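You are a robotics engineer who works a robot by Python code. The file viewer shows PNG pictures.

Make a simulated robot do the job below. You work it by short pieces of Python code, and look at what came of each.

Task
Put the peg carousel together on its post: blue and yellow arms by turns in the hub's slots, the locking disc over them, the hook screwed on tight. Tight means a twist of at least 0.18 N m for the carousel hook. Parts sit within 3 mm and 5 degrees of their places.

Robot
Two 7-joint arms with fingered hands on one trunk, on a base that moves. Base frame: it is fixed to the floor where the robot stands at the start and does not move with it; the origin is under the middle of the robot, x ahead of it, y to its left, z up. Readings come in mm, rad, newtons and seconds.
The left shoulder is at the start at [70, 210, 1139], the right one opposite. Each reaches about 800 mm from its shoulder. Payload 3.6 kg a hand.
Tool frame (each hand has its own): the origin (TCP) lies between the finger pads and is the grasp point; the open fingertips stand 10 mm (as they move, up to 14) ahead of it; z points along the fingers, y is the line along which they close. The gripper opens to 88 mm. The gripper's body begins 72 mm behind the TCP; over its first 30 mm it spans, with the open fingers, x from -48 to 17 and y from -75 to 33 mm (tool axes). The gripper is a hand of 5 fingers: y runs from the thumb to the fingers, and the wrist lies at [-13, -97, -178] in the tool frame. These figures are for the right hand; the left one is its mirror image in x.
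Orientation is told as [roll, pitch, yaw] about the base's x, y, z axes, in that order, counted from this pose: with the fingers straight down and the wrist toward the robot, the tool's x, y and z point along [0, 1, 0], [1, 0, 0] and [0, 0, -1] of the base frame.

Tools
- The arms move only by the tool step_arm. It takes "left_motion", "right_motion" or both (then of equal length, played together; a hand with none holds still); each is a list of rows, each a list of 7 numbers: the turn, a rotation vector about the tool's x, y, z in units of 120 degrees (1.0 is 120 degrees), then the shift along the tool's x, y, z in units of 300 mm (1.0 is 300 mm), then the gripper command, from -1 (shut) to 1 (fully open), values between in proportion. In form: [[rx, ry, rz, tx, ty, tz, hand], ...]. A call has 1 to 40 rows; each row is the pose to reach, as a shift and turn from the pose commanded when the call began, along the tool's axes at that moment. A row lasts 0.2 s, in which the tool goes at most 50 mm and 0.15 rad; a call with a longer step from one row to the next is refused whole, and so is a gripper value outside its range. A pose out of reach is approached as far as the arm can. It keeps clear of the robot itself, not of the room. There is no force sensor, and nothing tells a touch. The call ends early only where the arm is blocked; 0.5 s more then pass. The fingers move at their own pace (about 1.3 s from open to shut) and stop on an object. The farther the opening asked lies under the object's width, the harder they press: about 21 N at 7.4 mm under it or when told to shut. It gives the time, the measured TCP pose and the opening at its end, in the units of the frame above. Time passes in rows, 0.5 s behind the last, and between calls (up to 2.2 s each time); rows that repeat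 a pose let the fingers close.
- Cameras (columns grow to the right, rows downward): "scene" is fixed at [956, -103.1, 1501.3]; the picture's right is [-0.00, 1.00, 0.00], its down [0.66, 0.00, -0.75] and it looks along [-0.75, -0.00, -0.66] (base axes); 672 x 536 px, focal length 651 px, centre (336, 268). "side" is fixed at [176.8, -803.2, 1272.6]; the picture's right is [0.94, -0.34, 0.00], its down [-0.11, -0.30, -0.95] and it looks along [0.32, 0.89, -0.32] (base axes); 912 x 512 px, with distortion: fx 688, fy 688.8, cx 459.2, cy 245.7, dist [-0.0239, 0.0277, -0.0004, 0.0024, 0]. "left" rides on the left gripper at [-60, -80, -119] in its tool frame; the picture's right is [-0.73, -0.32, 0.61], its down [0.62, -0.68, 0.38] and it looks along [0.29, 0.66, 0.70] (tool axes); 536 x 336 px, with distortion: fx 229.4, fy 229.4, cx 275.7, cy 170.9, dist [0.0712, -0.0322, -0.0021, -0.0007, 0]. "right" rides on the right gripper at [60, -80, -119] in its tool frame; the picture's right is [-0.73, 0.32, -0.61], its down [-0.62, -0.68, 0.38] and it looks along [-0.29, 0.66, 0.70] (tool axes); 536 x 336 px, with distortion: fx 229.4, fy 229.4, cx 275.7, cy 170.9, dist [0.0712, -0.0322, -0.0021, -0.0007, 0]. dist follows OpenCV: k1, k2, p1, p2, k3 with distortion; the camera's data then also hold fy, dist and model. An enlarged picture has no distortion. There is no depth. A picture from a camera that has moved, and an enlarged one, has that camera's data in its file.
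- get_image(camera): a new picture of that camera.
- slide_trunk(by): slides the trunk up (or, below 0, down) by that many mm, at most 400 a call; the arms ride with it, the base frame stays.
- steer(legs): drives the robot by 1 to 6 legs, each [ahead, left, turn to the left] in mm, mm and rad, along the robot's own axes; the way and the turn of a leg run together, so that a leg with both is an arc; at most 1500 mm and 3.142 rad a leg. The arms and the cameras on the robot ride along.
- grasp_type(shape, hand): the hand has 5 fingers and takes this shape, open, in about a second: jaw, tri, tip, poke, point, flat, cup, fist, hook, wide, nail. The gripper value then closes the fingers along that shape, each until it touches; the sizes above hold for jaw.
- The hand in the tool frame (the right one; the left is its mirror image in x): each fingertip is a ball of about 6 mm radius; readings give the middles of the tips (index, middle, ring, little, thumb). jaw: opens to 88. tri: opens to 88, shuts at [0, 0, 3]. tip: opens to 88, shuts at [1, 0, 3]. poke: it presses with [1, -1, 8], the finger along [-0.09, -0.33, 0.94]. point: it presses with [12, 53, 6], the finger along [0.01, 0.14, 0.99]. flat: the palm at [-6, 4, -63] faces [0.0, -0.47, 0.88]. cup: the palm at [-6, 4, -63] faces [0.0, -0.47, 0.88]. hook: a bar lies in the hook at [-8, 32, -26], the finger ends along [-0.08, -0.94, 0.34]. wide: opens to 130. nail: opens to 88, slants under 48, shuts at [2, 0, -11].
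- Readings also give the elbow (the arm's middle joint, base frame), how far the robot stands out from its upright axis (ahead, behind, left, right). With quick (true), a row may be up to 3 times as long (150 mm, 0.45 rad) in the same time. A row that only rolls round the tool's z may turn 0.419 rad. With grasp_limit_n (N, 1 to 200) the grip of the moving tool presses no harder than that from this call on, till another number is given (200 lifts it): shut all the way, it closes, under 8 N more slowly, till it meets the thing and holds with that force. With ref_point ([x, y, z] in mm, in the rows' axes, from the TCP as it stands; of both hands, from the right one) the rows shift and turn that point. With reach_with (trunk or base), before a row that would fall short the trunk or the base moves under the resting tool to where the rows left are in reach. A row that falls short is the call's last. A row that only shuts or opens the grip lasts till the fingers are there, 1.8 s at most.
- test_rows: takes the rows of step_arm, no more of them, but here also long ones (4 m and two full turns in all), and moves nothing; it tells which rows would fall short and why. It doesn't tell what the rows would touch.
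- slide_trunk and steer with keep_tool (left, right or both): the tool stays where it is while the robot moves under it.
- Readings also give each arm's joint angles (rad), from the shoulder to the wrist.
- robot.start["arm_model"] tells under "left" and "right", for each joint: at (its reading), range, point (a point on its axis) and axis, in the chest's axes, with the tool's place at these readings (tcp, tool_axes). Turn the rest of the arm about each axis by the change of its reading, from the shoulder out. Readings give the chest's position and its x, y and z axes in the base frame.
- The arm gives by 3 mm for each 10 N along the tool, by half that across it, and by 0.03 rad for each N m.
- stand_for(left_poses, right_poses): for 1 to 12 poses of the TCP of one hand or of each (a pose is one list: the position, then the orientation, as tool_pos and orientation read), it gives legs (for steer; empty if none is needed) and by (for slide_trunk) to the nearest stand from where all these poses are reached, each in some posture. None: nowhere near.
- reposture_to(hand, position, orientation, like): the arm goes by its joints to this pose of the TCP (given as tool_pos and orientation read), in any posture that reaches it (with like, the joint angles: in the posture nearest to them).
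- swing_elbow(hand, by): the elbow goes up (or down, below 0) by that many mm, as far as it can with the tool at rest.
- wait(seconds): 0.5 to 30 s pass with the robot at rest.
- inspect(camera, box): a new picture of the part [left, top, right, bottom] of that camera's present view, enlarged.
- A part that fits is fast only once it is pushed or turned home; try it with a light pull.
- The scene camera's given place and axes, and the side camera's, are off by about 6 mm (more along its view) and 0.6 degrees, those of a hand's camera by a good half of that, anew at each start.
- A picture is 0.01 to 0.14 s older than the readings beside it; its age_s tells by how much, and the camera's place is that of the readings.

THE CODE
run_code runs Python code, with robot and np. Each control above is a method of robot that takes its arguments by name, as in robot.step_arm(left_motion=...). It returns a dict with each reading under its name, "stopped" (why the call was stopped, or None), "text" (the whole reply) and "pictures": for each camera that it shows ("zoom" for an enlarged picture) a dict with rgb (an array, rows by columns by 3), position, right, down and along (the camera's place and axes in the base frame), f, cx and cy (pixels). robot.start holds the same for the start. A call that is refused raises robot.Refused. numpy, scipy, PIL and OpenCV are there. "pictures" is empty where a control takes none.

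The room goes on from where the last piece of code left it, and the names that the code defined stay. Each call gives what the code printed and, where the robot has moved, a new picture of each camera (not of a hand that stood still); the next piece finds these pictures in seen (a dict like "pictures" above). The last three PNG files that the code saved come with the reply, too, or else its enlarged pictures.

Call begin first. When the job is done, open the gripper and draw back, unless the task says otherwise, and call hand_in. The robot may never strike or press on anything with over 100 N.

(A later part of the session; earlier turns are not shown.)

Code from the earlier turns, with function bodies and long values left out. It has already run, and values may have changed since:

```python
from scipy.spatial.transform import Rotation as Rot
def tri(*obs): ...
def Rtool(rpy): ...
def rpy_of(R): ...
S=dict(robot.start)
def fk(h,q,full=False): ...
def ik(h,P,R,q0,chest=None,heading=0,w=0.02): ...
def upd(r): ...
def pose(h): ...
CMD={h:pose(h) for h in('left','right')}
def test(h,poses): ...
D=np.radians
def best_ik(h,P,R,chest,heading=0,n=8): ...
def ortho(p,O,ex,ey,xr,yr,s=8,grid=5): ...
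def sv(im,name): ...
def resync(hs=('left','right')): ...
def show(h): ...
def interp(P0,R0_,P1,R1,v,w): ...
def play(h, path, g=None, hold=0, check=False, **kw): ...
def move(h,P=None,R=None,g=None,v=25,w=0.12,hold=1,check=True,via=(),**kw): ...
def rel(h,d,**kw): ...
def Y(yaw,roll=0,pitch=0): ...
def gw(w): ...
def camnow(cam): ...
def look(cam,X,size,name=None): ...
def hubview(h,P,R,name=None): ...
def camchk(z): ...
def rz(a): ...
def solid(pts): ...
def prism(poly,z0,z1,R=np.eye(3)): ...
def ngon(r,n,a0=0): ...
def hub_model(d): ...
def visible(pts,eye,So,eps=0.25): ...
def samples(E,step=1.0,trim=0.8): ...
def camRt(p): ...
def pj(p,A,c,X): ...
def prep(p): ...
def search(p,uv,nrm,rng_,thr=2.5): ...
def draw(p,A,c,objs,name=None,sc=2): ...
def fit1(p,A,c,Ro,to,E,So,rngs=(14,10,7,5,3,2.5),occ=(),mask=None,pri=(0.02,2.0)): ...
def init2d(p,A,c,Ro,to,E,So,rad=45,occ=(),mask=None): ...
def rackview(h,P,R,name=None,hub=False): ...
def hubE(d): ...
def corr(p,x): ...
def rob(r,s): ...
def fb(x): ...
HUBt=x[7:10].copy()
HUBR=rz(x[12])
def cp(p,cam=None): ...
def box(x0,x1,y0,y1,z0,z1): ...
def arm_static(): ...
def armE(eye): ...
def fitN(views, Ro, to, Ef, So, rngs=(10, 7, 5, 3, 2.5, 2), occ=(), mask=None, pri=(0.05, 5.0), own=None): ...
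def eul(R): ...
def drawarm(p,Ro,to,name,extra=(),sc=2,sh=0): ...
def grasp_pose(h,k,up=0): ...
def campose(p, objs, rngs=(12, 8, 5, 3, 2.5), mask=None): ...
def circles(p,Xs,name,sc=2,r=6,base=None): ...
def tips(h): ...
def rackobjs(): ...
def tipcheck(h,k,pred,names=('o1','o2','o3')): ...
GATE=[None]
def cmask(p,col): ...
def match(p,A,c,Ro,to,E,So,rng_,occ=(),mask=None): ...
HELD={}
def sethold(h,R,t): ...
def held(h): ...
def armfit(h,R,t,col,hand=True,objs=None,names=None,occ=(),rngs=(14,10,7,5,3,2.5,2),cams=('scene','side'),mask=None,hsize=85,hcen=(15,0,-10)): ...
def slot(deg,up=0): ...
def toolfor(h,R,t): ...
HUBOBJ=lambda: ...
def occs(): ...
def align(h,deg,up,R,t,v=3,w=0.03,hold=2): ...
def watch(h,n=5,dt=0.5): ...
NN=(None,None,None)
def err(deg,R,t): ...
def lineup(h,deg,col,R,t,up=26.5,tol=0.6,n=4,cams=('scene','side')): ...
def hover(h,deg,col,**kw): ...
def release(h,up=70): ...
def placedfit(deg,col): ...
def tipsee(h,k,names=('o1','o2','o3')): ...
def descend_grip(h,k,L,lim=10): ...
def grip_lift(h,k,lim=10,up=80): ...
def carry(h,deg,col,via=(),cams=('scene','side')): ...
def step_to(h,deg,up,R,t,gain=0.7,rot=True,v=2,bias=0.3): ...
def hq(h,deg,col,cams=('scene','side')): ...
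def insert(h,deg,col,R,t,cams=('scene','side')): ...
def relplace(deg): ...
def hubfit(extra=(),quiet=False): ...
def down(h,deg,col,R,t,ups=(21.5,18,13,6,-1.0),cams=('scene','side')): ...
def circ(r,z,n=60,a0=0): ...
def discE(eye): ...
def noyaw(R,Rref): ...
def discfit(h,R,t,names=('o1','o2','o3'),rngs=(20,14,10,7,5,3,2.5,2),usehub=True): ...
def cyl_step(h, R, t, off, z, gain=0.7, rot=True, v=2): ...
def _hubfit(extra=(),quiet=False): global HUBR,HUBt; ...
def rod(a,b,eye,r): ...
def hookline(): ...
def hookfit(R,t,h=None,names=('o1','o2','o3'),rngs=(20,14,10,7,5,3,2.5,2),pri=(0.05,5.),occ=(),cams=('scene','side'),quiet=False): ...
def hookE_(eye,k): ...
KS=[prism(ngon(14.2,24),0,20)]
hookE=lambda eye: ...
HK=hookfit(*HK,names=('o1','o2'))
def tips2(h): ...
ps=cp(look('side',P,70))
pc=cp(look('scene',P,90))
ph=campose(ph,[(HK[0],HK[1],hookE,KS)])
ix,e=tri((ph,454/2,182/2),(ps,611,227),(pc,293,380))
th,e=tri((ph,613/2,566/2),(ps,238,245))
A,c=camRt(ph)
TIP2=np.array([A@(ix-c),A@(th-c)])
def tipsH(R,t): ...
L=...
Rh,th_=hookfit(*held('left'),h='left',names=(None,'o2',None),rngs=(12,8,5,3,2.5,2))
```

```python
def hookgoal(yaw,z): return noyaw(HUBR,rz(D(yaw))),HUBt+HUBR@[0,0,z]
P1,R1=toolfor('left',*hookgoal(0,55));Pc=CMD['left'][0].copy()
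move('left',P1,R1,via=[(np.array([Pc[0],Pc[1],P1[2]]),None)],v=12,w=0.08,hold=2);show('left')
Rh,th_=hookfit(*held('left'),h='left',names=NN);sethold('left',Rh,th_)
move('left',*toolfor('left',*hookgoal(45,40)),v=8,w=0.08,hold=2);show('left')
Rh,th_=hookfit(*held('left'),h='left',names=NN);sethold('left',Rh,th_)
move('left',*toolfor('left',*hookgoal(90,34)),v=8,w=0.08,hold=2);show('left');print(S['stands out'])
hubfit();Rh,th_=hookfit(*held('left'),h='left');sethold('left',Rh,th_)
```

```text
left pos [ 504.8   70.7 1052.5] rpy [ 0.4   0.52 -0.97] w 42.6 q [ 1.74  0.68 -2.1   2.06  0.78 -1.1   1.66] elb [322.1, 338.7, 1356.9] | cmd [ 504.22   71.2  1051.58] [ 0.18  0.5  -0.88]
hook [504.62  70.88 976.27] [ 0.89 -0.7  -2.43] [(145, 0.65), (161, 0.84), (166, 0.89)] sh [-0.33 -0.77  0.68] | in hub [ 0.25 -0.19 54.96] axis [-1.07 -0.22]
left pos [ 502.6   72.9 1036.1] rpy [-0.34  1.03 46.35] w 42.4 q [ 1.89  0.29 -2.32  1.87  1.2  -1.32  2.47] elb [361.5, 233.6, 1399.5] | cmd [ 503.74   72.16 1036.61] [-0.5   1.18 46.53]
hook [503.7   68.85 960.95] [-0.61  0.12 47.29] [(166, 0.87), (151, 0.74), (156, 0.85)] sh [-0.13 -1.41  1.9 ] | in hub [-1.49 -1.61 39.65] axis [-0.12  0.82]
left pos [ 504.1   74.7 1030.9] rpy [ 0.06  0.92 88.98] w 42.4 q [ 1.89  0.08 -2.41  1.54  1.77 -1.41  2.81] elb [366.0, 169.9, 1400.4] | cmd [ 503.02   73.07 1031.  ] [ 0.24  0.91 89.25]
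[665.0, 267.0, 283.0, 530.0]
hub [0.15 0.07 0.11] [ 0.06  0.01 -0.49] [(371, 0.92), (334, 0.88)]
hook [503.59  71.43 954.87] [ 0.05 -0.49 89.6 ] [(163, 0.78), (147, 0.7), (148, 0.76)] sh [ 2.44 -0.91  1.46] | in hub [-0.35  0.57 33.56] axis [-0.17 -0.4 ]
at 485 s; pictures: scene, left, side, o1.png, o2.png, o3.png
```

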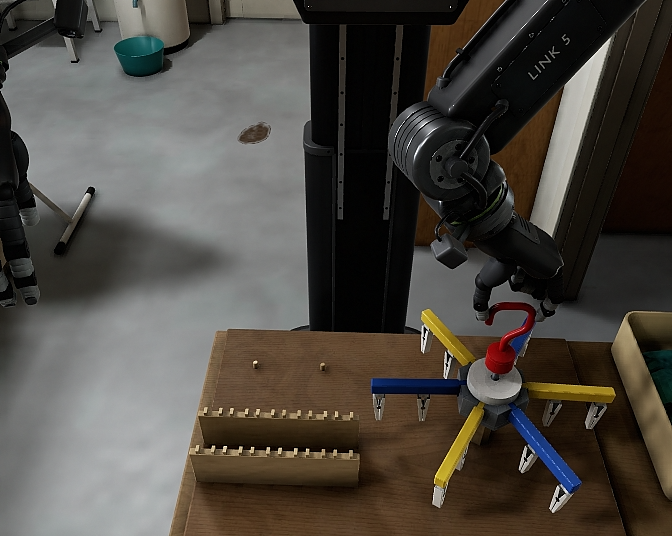

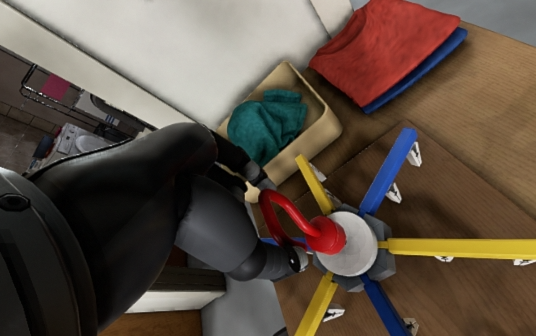

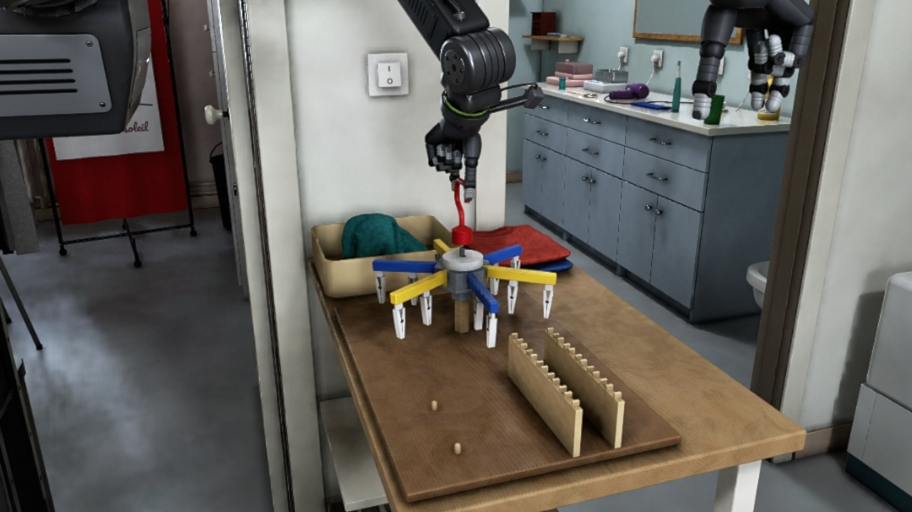

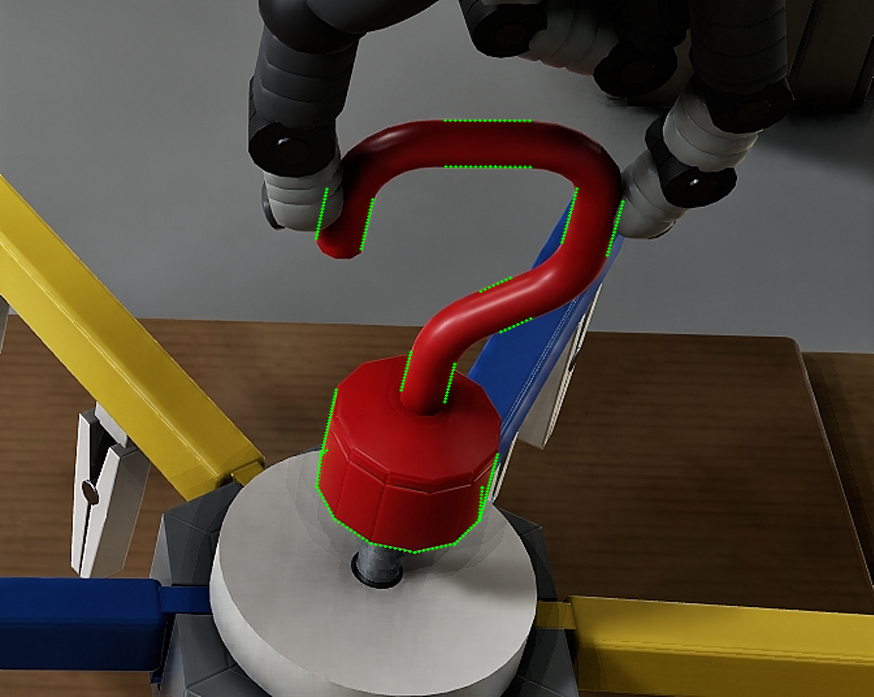

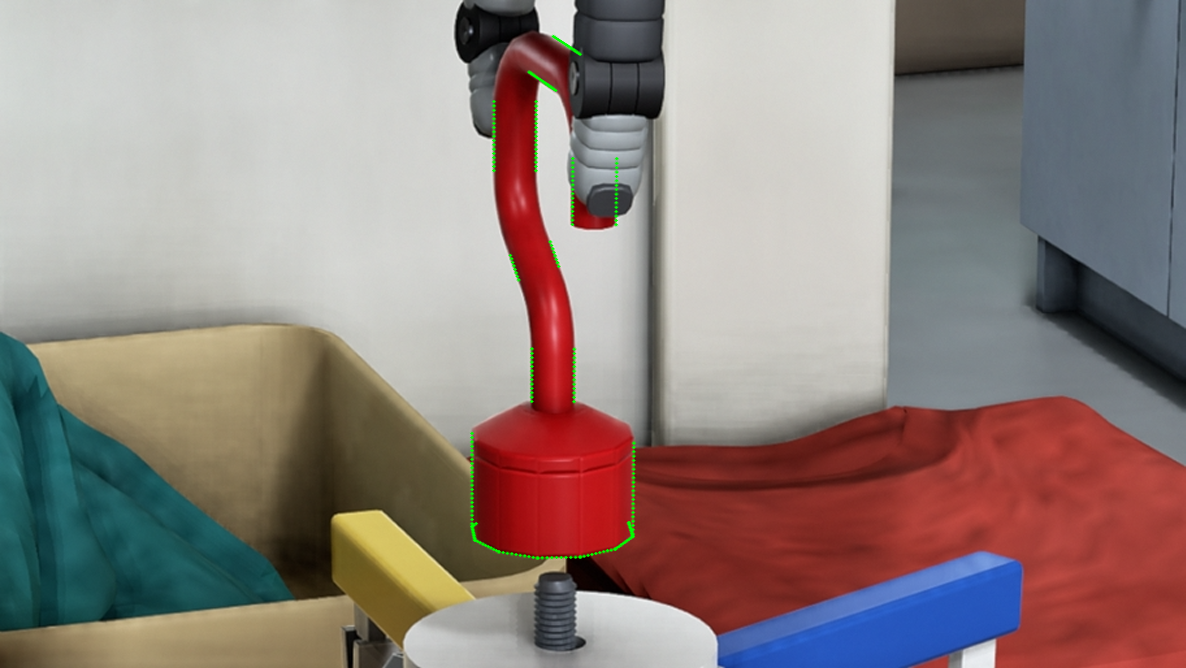

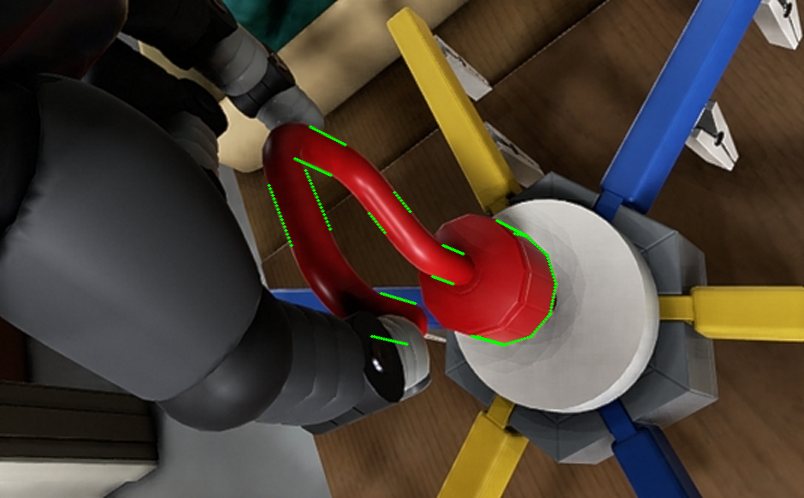

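```python
H0=HELD['left'];MAP=[]
move('left',*toolfor('left',*hookgoal(95,35)),v=8,w=0.08,hold=1)
for a in range(90,-136,-15):
    r=move('left',*toolfor('left',*hookgoal(a,35)),v=8,w=0.09,hold=2)
    if r is None or r['stopped']: break
    R,t=hookfit(*held('left'),h='left',names=NN,quiet=True,rngs=(16,10,6,4,2.5,2))
    d=t-hookgoal(a,35)[1];d2=t+75*R[:,2]-hookgoal(a,110)[1];MAP.append((a,d,d2,(eul(R)[2]-a)))
    print(a,'nut',d,'grip',d2,'dyaw %.1f'%(eul(R)[2]-a),[x[1] for x in hookfit.q['q']],S['stands out'][2],np.array(S['left_joint angles']))
    if S['stands out'][2]-46>500: print('elbow near wall');break
```

```text
90 nut [-0.99 -0.13  0.18] grip [-0.65 -0.35  0.18] dyaw -0.1 [0.86, 0.69, 0.77] 279.0 [ 1.9   0.07 -2.43  1.54  1.8  -1.39  2.8 ]
75 nut [-1.13  0.68 -0.54] grip [-0.82  0.08 -0.54] dyaw -0.1 [0.83, 0.43, 0.73] 283.0 [ 1.94  0.09 -2.45  1.67  1.64 -1.31  2.71]
60 nut [-1.03  0.48  0.59] grip [-0.76 -0.19  0.58] dyaw 0.3 [0.73, 0.51, 0.71] 298.0 [ 1.95  0.14 -2.44  1.77  1.45 -1.25  2.6 ]
45 nut [0.34 0.96 0.5 ] grip [0.18 0.51 0.49] dyaw -0.2 [0.83, 0.71, 0.78] 326.0 [ 1.95  0.23 -2.42  1.87  1.25 -1.2   2.47]
30 nut [0.64 1.03 1.02] grip [0.56 0.44 1.02] dyaw -0.5 [0.82, 0.78, 0.82] 359.0 [ 1.93  0.33 -2.4   1.94  1.05 -1.16  2.3 ]
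15 nut [0.87 1.01 0.1 ] grip [1.15 0.86 0.1 ] dyaw -0.4 [0.8, 0.82, 0.77] 411.0 [ 1.84  0.5  -2.28  2.    0.87 -1.13  2.02]
0 nut [ 0.95  0.92 -1.33] grip [ 0.96  0.27 -1.34] dyaw -0.3 [0.7, 0.8, 0.82] 444.0 [ 1.75  0.62 -2.19  2.01  0.76 -1.04  1.73]
-15 nut [ 1.08  0.57 -0.23] grip [ 1.16 -0.26 -0.23] dyaw -0.3 [0.49, 0.82, 0.84] 463.0 [ 1.76  0.7  -2.19  2.01  0.78 -0.85  1.44]
-30 nut [ 0.62  0.08 -0.81] grip [ 0.53 -0.53 -0.81] dyaw -0.0 [0.5, 0.85, 0.85] 476.0 [ 1.75  0.75 -2.18  1.97  0.88 -0.66  1.08]
-45 nut [ 1.19 -0.69  1.03] grip [ 0.72 -0.57  1.03] dyaw -0.0 [0.59, 0.8, 0.89] 484.0 [ 1.74  0.78 -2.16  1.91  1.15 -0.52  0.59]
-60 nut [-0.58 -1.75  0.46] grip [-0.32 -1.35  0.46] dyaw 0.8 [0.55, 0.76, 0.85] 485.0 [ 1.72  0.78 -2.13  1.82  1.62 -0.48 -0.09]
-75 nut [-1.3  -1.48  0.56] grip [-0.72 -1.59  0.56] dyaw 0.6 [0.57, 0.7, 0.75] 483.0 [ 1.61  0.79 -1.98  1.72  1.91 -0.64 -0.62]
-90 nut [ 0.75 -1.37  0.41] grip [-0.12 -1.97  0.4 ] dyaw -1.3 [0.58, 0.69, 0.72] 471.0 [ 1.53  0.75 -1.87  1.6   2.06 -0.82 -1.  ]
-105 nut [-0.78 -2.2  -0.39] grip [-0.85 -2.32 -0.39] dyaw -0.2 [0.67, 0.51, 0.66] 454.0 [ 1.48  0.69 -1.79  1.48  2.14 -1.03 -1.3 ]
-120 nut [-0.84 -2.05  0.44] grip [-0.86 -2.12  0.44] dyaw -0.5 [0.68, 0.61, 0.66] 435.0 [ 1.49  0.61 -1.79  1.37  2.21 -1.21 -1.55]
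-135 nut [-1.22 -2.14 -0.53] grip [-1.39 -2.26 -0.53] dyaw -0.2 [0.77, 0.76, 0.7] 410.0 [ 1.51  0.51 -1.87  1.25  2.26 -1.33 -1.81]
at 505 s; pictures: scene, left, side, 1094_zoom.png, 1095_zoom.png, 1096_zoom.png
```

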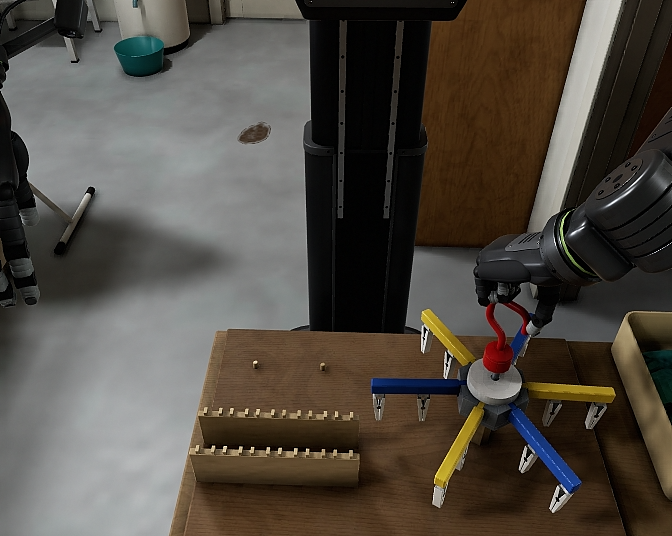

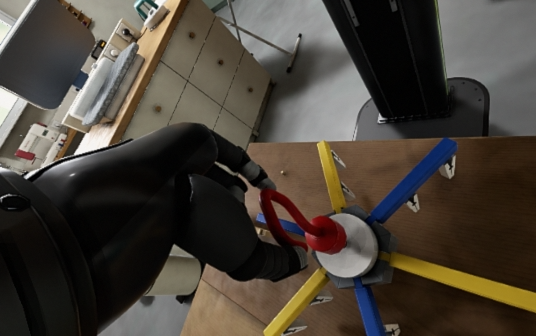

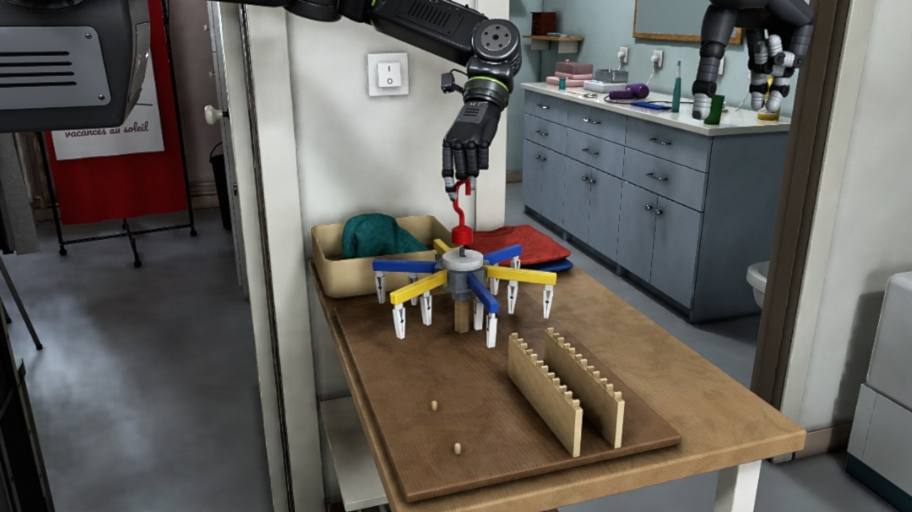

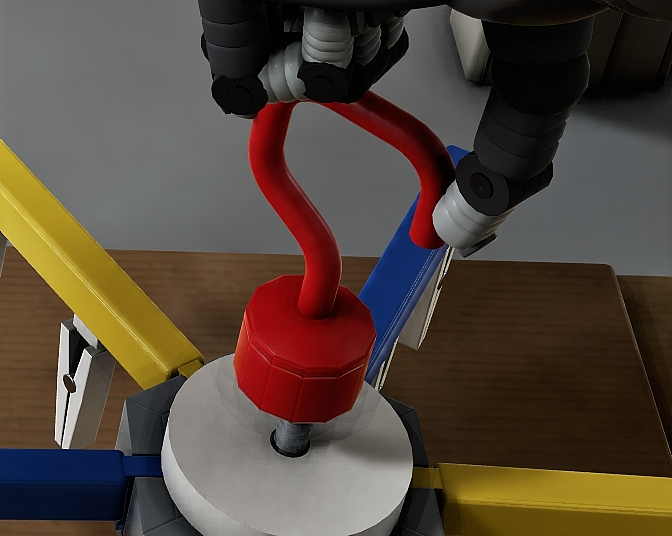

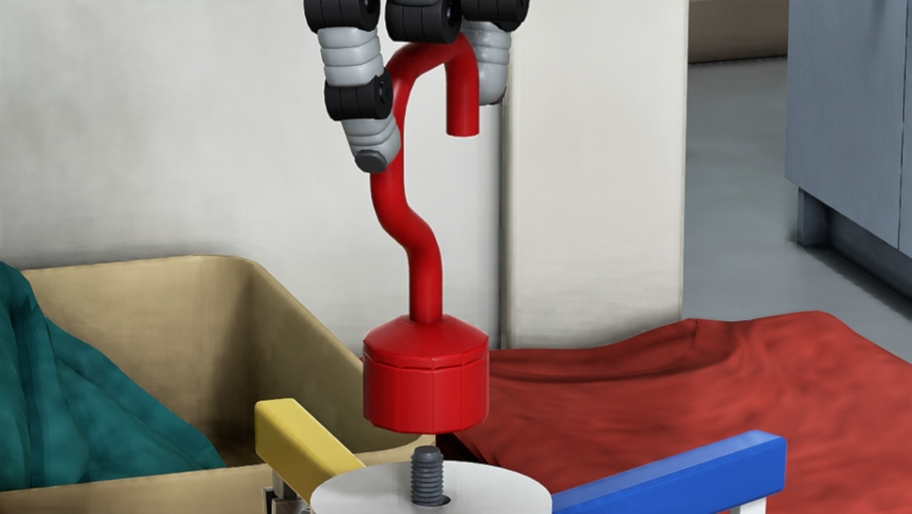

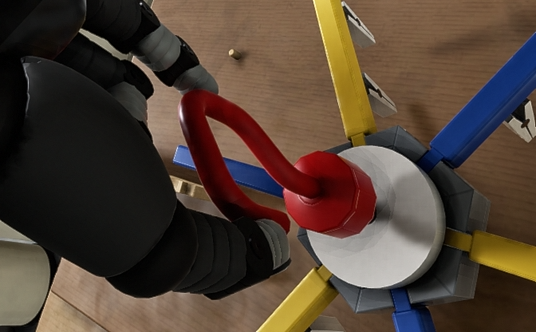

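```python
aa=np.array([m[0] for m in MAP],float);dd=np.array([m[2] for m in MAP])
from scipy.ndimage import gaussian_filter1d
dds=gaussian_filter1d(dd,1.2,axis=0,mode='nearest')
def ff(a): return np.array([np.interp(a,aa[::-1],dds[::-1,k]) for k in range(3)])
def hpose(a,z,corr=np.zeros(3)):
    R,t=hookgoal(a,z);Rr,tr=H0;Rt=R@Rr.T;return t-Rt@tr-ff(a)+corr,Rt
play('left',[hpose(a,35) for a in np.arange(-130,96,5.)]+[hpose(92,34),hpose(90,31)],hold=2,check=True);show('left')
hubfit()
def hk(names=NN,R=None,t=None):
    if R is None: R,t=held('left')
    R,t=hookfit(R,t,h='left',names=names,quiet=True,rngs=(16,10,6,4,2.5,2));sethold('left',R,t)
    b=HUBR.T@(t-HUBt);P,Rt=CMD['left']
    print('nut in hub',b,'tilt',np.degrees(HUBR.T@R[:,2])[:2],'yaw %.1f'%eul(R)[2],'cmd-yaw %.1f'%(np.degrees(rpy_of(Rt))[2]),'cmdz-nut %.1f'%(P[2]-t[2]),'readz-nut %.1f'%(S['left_tool_pos'][2]-t[2]),[x[1] for x in hookfit.q['q']],'w',S['left_gripper_width']);return R,t
Rh,th_=hk()
Z0=np.zeros(3)
for z in (29,28.5):
    cyl_step('left',Rh,th_,Z0,z,gain=0.7);Rh,th_=hk()
```

```text
NOT MOVED: left hand would fall short: row 37, 38, 39, 40 (row 37: joint 3, 6 at its end (1 is at the shoulder); short by 1.0 mm and 2.513 rad; another posture of the arm reaches the last pose; with reach_with the robot looks for a place from which the rows are in reach)
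left fingertips at the last pose, as now bent (base frame): [[517.0, 98.0, 1029.0], [499.0, 76.0, 1081.0], [485.0, 81.0, 1087.0], [476.0, 85.0, 1091.0], [493.0, 48.0, 1030.0]]
left pos [ 504.1   70.2 1032.1] rpy [   0.11    1.55 -135.62] w 42.3 q [ 1.51  0.51 -1.87  1.25  2.26 -1.33 -1.81] elb [352.3, 289.9, 1307.1] | cmd [ 503.02   68.93 1032.43] [   0.13    1.43 -135.35]
hub [0.15 0.06 0.1 ] [ 0.04  0.01 -0.48] [(367, 0.91), (334, 0.88)]
nut in hub [-2.07 -1.34 34.48] tilt [-0.16 -0.04] yaw -135.2 cmd-yaw -135.3 cmdz-nut 76.6 readz-nut 76.3 [0.78, 0.75, 0.68] w 42.3
nut in hub [ 0.45  0.54 29.3 ] tilt [-0.31 -0.25] yaw -135.0 cmd-yaw -135.3 cmdz-nut 76.3 readz-nut 75.8 [0.77, 0.75, 0.64] w 42.3
nut in hub [-0.13 -0.64 28.58] tilt [-0.33 -0.25] yaw -135.0 cmd-yaw -135.3 cmdz-nut 76.3 readz-nut 77.3 [0.68, 0.72, 0.59] w 42.3
at 507 s; pictures: scene, left, side, 1111_zoom.png, 1112_zoom.png, 1113_zoom.png
```

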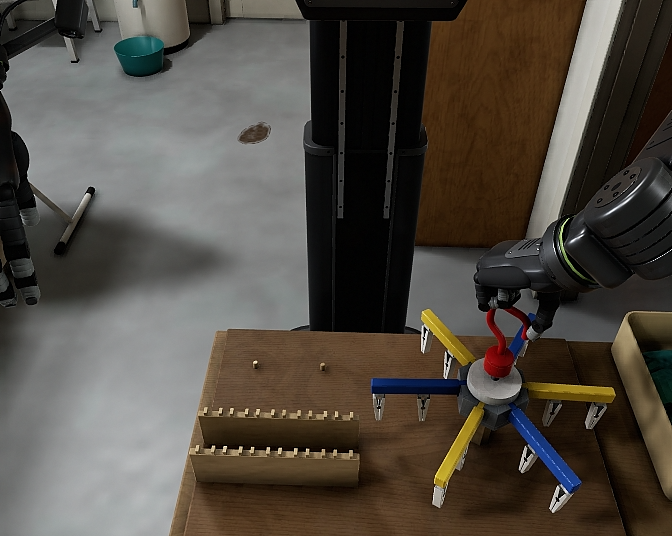

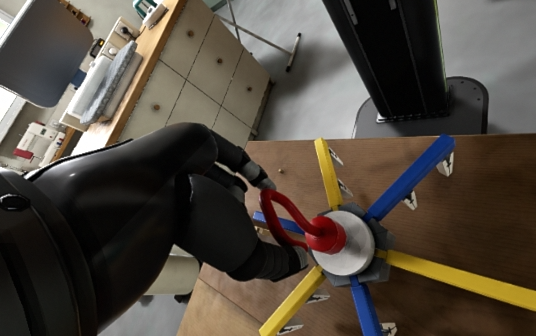

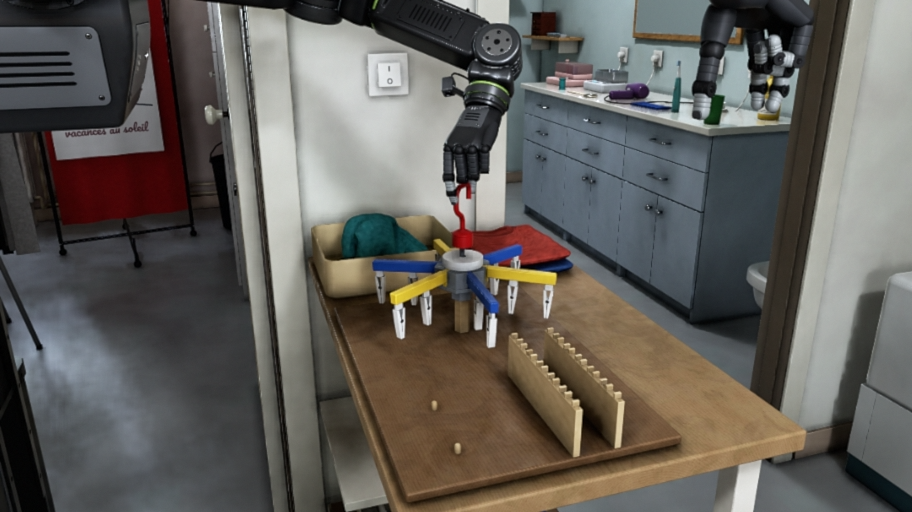

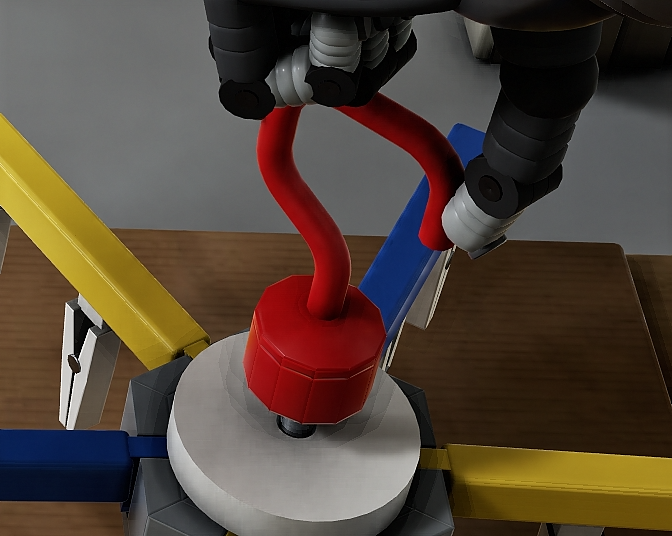

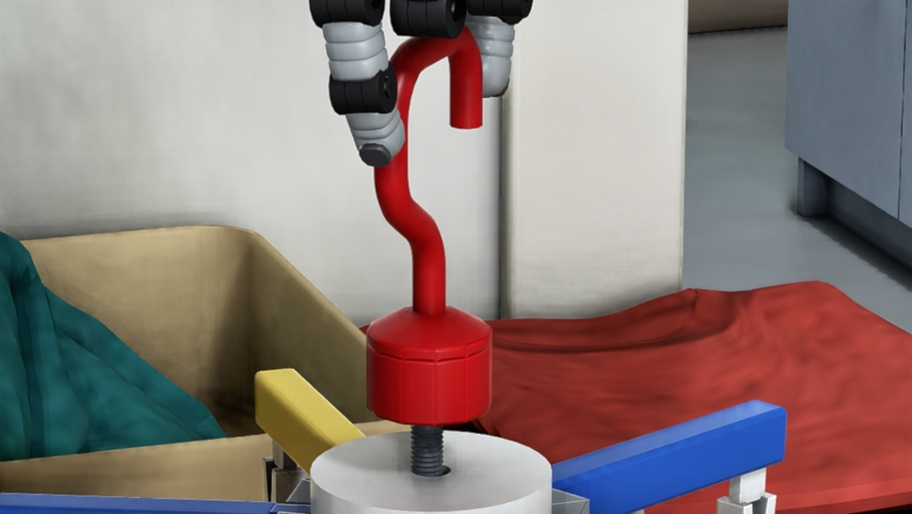

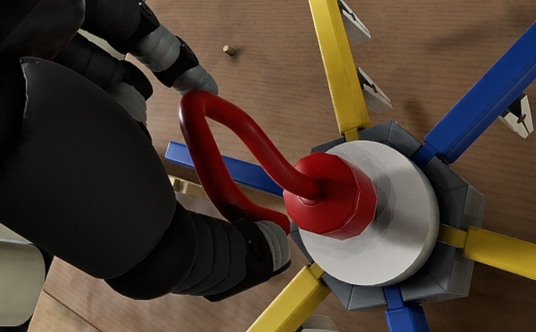

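```python
_play=play
def play(h,path,g=None,hold=0,check=False,**kw):
    i=0;r=None
    while i<len(path):
        Rc=CMD[h][1];j=i
        while j<len(path) and j-i<36 and Rot.from_matrix(Rc.T@path[j][1]).magnitude()<D(130): j+=1
        j=max(j,i+1)
        r=_play(h,path[i:j],g,hold if j>=len(path) else 0,check,**kw)
        if r is None or r['stopped'] or 'short' in r['text']: return r
        i=j
    return r
rel('left',[0,0,6],v=3)
r=play('left',[hpose(a,35) for a in np.arange(-130,96,5.)]+[hpose(92,34),hpose(90,31)],hold=2,check=True);show('left')
hubfit();Rh,th_=hk()
for z in (29,28.5):
    cyl_step('left',Rh,th_,Z0,z,gain=0.6);Rh,th_=hk(('o1','o2','o3'))
```

```text
left pos [ 503.5   72.4 1027.4] rpy [ 0.11  1.09 89.55] w 42.1 q [ 1.88  0.07 -2.43  1.53  1.79 -1.38  2.81] elb [369.2, 164.1, 1402.5] | cmd [ 504.2    73.55 1028.37] [ 0.19  1.36 89.65]
hub [0.15 0.06 0.11] [ 0.05  0.03 -0.48] [(369, 0.92), (334, 0.89)]
nut in hub [-0.23 -0.7  28.92] tilt [0.42 0.25] yaw 89.5 cmd-yaw 89.7 cmdz-nut 78.1 readz-nut 77.2 [0.82, 0.67, 0.77] w 42.1
nut in hub [-0.57  0.3  29.76] tilt [0.62 0.17] yaw 89.6 cmd-yaw 89.7 cmdz-nut 77.4 readz-nut 77.7 [0.87, 0.67, 0.77] w 42.3
nut in hub [ 0.17 -0.21 29.17] tilt [0.08 0.43] yaw 89.5 cmd-yaw 89.6 cmdz-nut 76.7 readz-nut 77.1 [0.79, 0.71, 0.76] w 42.3
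at 520 s; pictures: scene, left, side, o1.png, o2.png, o3.png
```

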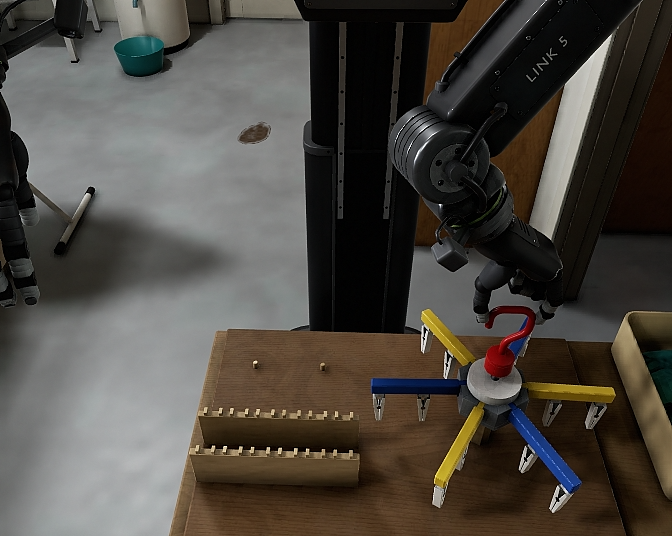

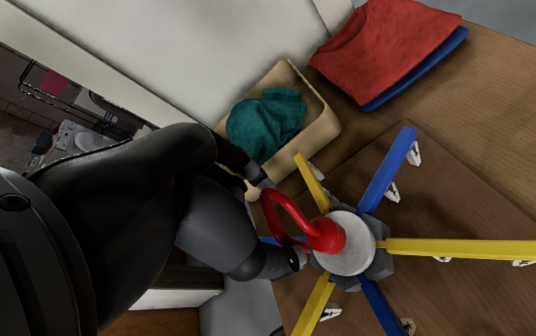

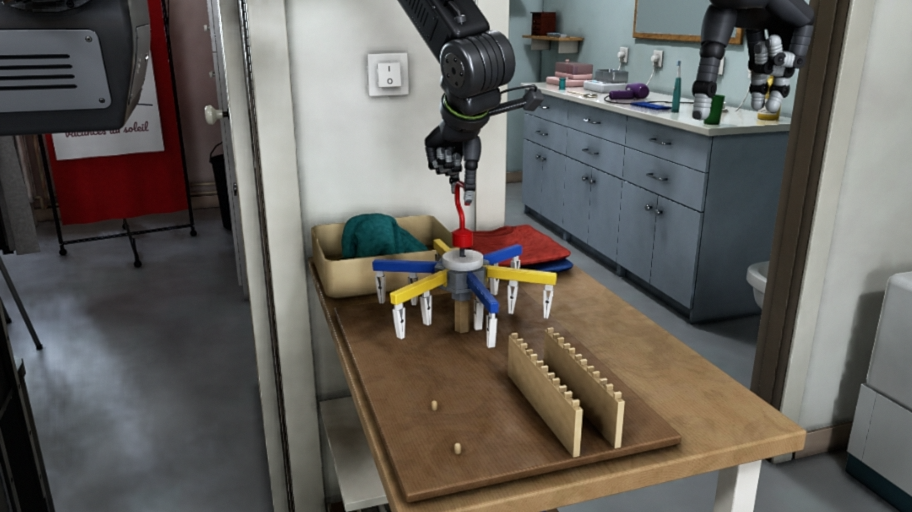

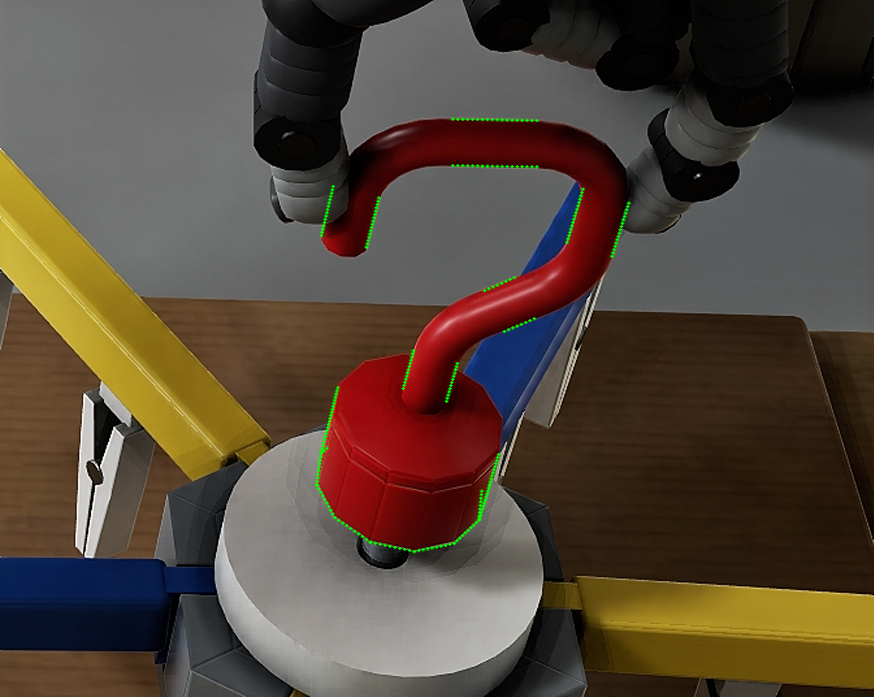

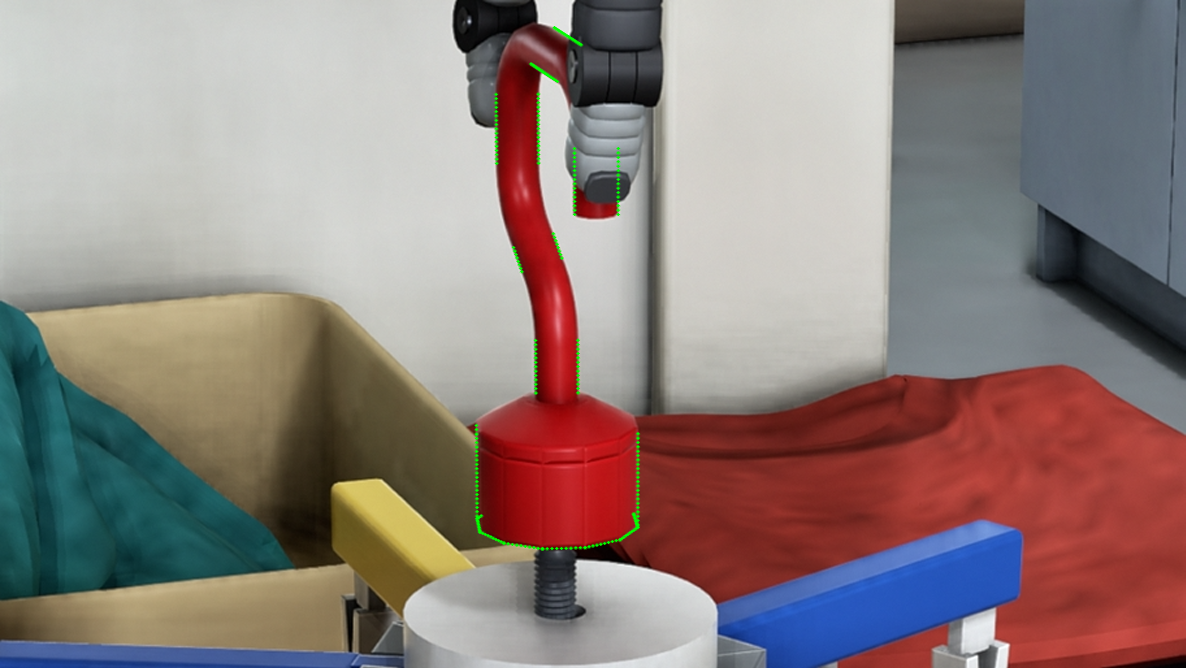

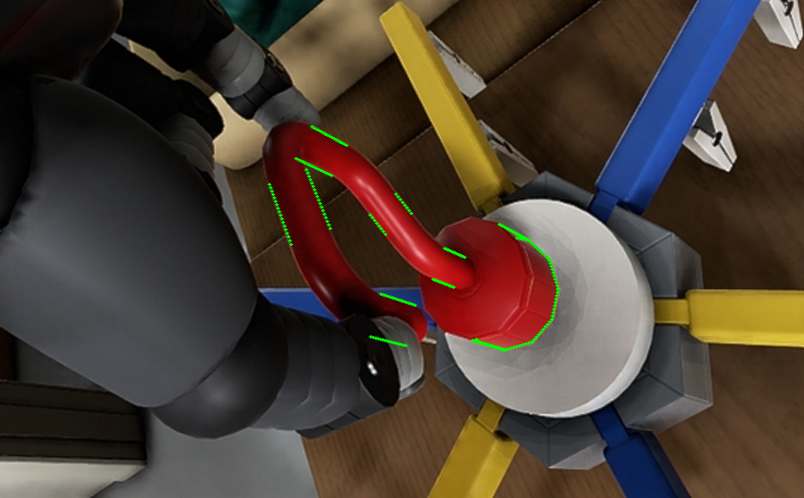

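```python
for z in np.arange(27,10,-2.):
    cyl_step('left',Rh,th_,Z0,z,gain=0.4,rot=False,v=1.5);Rh,th_=hk(('o1','o2','o3'))
    b=HUBR.T@(th_-HUBt)
    if CMD['left'][0][2]-th_[2]<75.2 or np.hypot(*b[:2])>1.5: print('contact?');break
```

```text
nut in hub [ 0.68  0.57 27.25] tilt [0.07 0.44] yaw 89.4 cmd-yaw 89.6 cmdz-nut 76.5 readz-nut 77.5 [0.75, 0.7, 0.75] w 42.3
nut in hub [ 0.93  0.09 24.33] tilt [0.24 0.38] yaw 89.9 cmd-yaw 89.6 cmdz-nut 77.1 readz-nut 76.9 [0.72, 0.72, 0.77] w 42.3
nut in hub [ 0.66 -0.24 23.39] tilt [0.1  0.21] yaw 90.9 cmd-yaw 89.6 cmdz-nut 76.8 readz-nut 76.3 [0.67, 0.72, 0.78] w 42.3
nut in hub [-0.24  0.7  20.87] tilt [-0.01 -0.42] yaw 89.1 cmd-yaw 89.6 cmdz-nut 76.9 readz-nut 76.1 [0.75, 0.66, 0.69] w 42.1
nut in hub [ 0.69 -0.31 19.14] tilt [-0.26  0.08] yaw 90.3 cmd-yaw 89.6 cmdz-nut 76.7 readz-nut 76.9 [0.69, 0.75, 0.68] w 42.0
nut in hub [ 0.36  0.14 16.82] tilt [ 0.15 -0.46] yaw 90.4 cmd-yaw 89.6 cmdz-nut 76.9 readz-nut 76.8 [0.71, 0.58, 0.67] w 42.0
nut in hub [ 0.13  0.16 16.8 ] tilt [-0.1  -0.32] yaw 90.3 cmd-yaw 89.6 cmdz-nut 75.1 readz-nut 74.7 [0.74, 0.56, 0.66] w 42.3
contact?
at 526 s; pictures: scene, left, side, o1.png, o2.png, o3.png
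```

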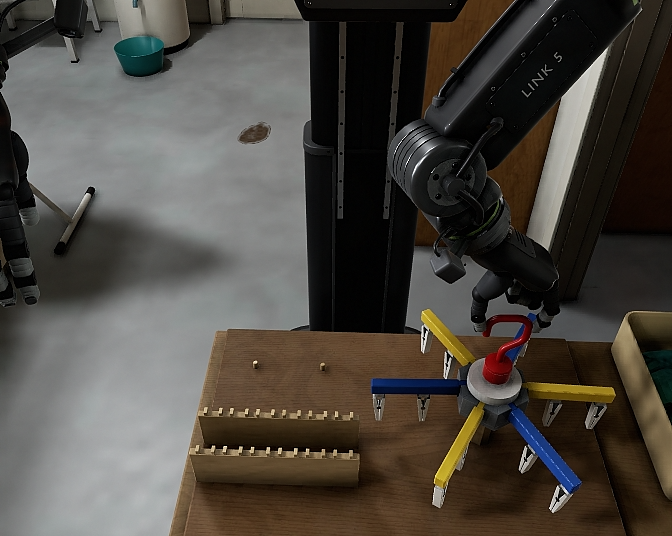

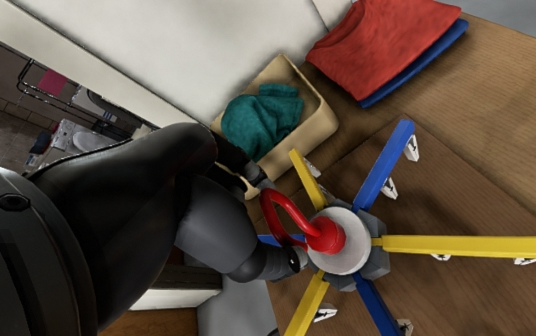

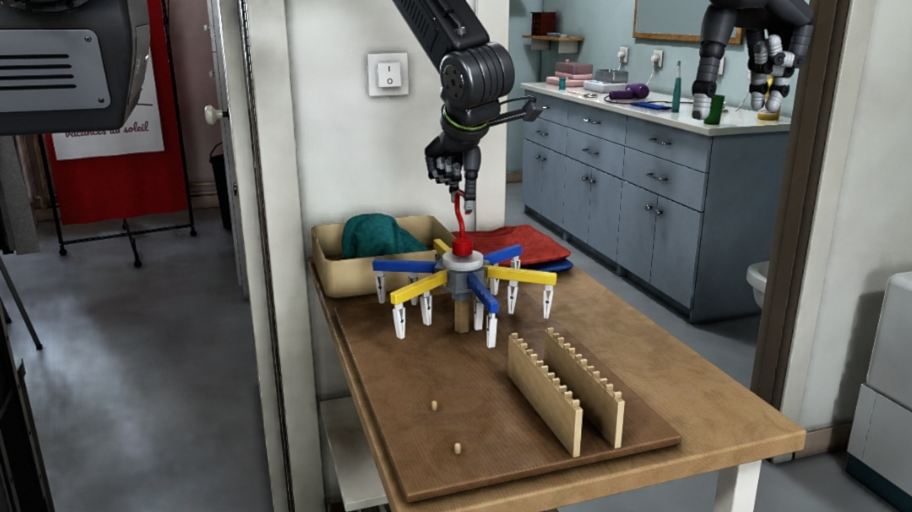

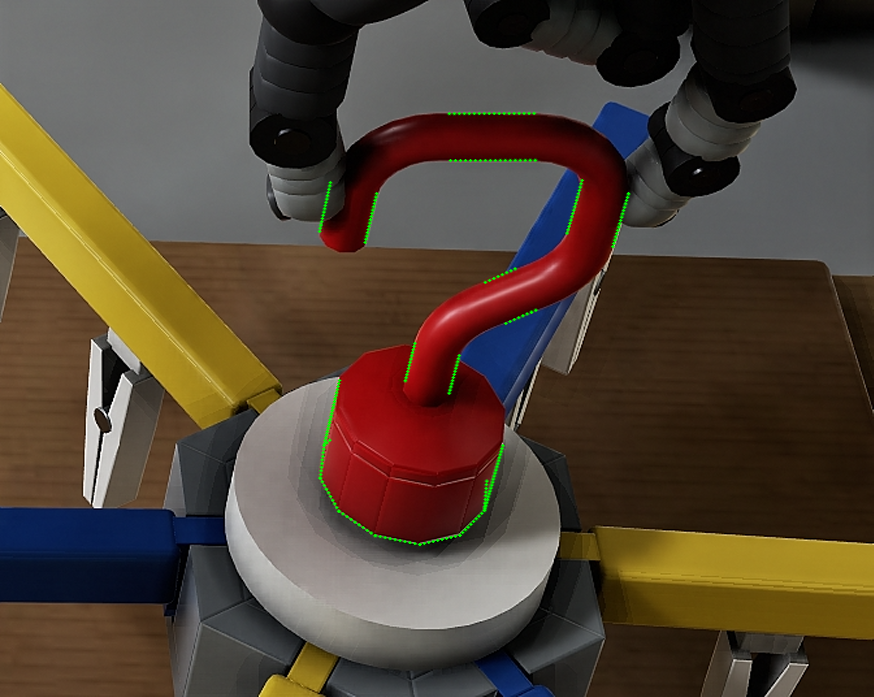

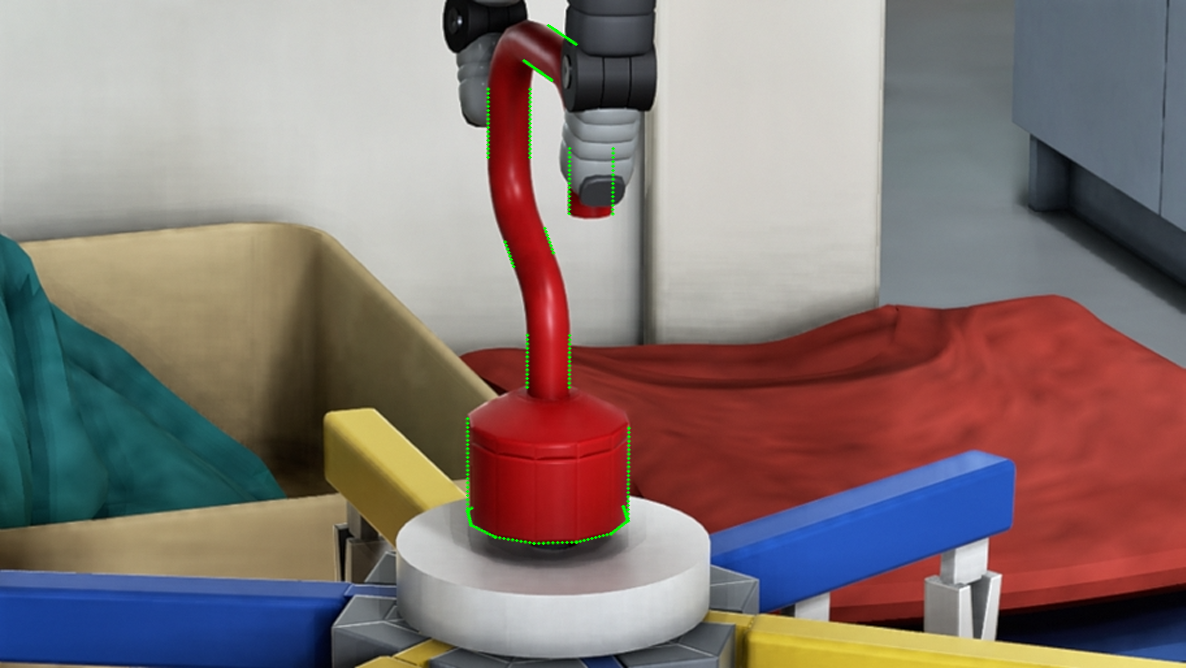

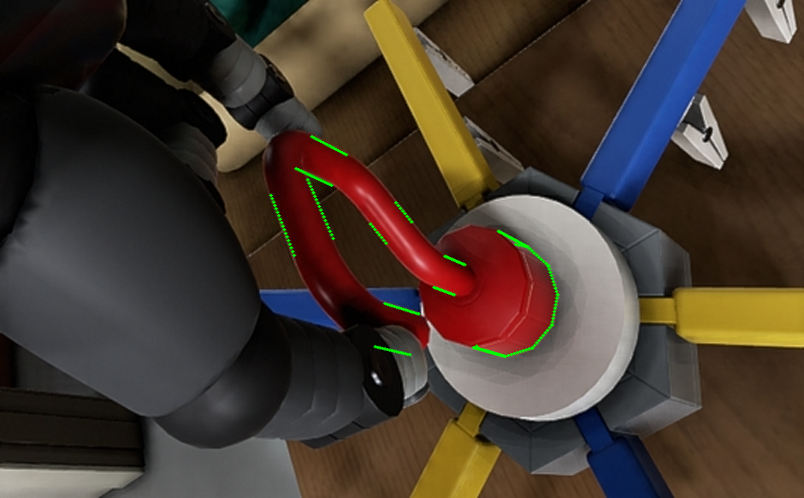

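```python
corr0=CMD['left'][0]-hpose(90,16.8)[0];print(corr0)
zc=16.8;LOG=[];cxy=corr0.copy()
for a in range(75,-136,-15):
    cxy[:2]*=0.7
    path=[hpose(b,zc-0.06,cxy) for b in(a+10,a+5,a)]
    r=play('left',path,hold=1,check=True)
    if r is None or r['stopped']: break
    Rh,th_=hk(('o1','o2','o3'));b=HUBR.T@(th_-HUBt);zc=b[2];LOG.append((a,eul(Rh)[2],zc))
    slip=(eul(Rh)[2]-a+180)%360-180
    if abs(slip)>7 or np.hypot(*b[:2])>2 or abs(S['left_gripper_width']-42.3)>3: print('pause, slip',slip);break
hubfit();show('left')
```

```text
[-1.24 -0.88 -0.94]
nut in hub [ 0.01  0.15 16.83] tilt [-0.1  -0.26] yaw 76.2 cmd-yaw 74.7 cmdz-nut 75.0 readz-nut 74.7 [0.63, 0.55, 0.66] w 42.3
nut in hub [ 0.17 -0.07 16.81] tilt [-0.02 -0.75] yaw 61.8 cmd-yaw 59.7 cmdz-nut 74.9 readz-nut 76.1 [0.58, 0.6, 0.66] w 42.4
nut in hub [-0.16 -0.21 16.71] tilt [-0.13 -0.71] yaw 46.0 cmd-yaw 44.7 cmdz-nut 74.7 readz-nut 75.8 [0.71, 0.7, 0.63] w 42.4
nut in hub [ 0.15 -0.21 16.67] tilt [-0.43 -0.66] yaw 31.0 cmd-yaw 29.7 cmdz-nut 74.8 readz-nut 76.4 [0.71, 0.77, 0.76] w 42.3
nut in hub [-0.18 -0.22 16.62] tilt [-0.28 -0.54] yaw 16.7 cmd-yaw 14.7 cmdz-nut 75.2 readz-nut 76.2 [0.77, 0.7, 0.75] w 42.3
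nut in hub [-0.09 -0.34 16.59] tilt [-0.49 -0.56] yaw 1.8 cmd-yaw -0.3 cmdz-nut 75.6 readz-nut 75.8 [0.52, 0.81, 0.76] w 42.4
nut in hub [-0.16 -0.24 16.59] tilt [-0.54 -0.45] yaw -13.0 cmd-yaw -15.3 cmdz-nut 75.6 readz-nut 75.8 [0.36, 0.78, 0.77] w 42.3
nut in hub [ 0.12 -0.27 16.48] tilt [-0.19 -0.55] yaw -27.9 cmd-yaw -30.3 cmdz-nut 75.4 readz-nut 75.5 [0.34, 0.77, 0.8] w 42.3
nut in hub [ 0.01 -0.36 16.44] tilt [-0.18 -0.38] yaw -42.1 cmd-yaw -45.3 cmdz-nut 74.9 readz-nut 75.0 [0.4, 0.8, 0.85] w 42.2
nut in hub [-2.27  2.96 17.05] tilt [-0.9  -1.25] yaw -59.0 cmd-yaw -60.3 cmdz-nut 74.0 readz-nut 75.3 [0.36, 0.43, 0.46] w 22.3
pause, slip 0.9566793810416812
hub [-1.97  0.68  0.44] [-0.9  -2.72 -0.33] [(332, 0.84), (299, 0.72)]
left pos [ 508.6   71.2 1013.7] rpy [  0.63   1.15 -60.79] w 22.3 q [ 1.67  0.77 -2.13  1.8   1.56 -0.45 -0.07] elb [305.9, 361.2, 1336.1] | cmd [ 505.93   70.56 1012.39] [  0.19   1.45 -60.35]
at 537 s; pictures: scene, left, side, o1.png, o2.png, o3.png
```

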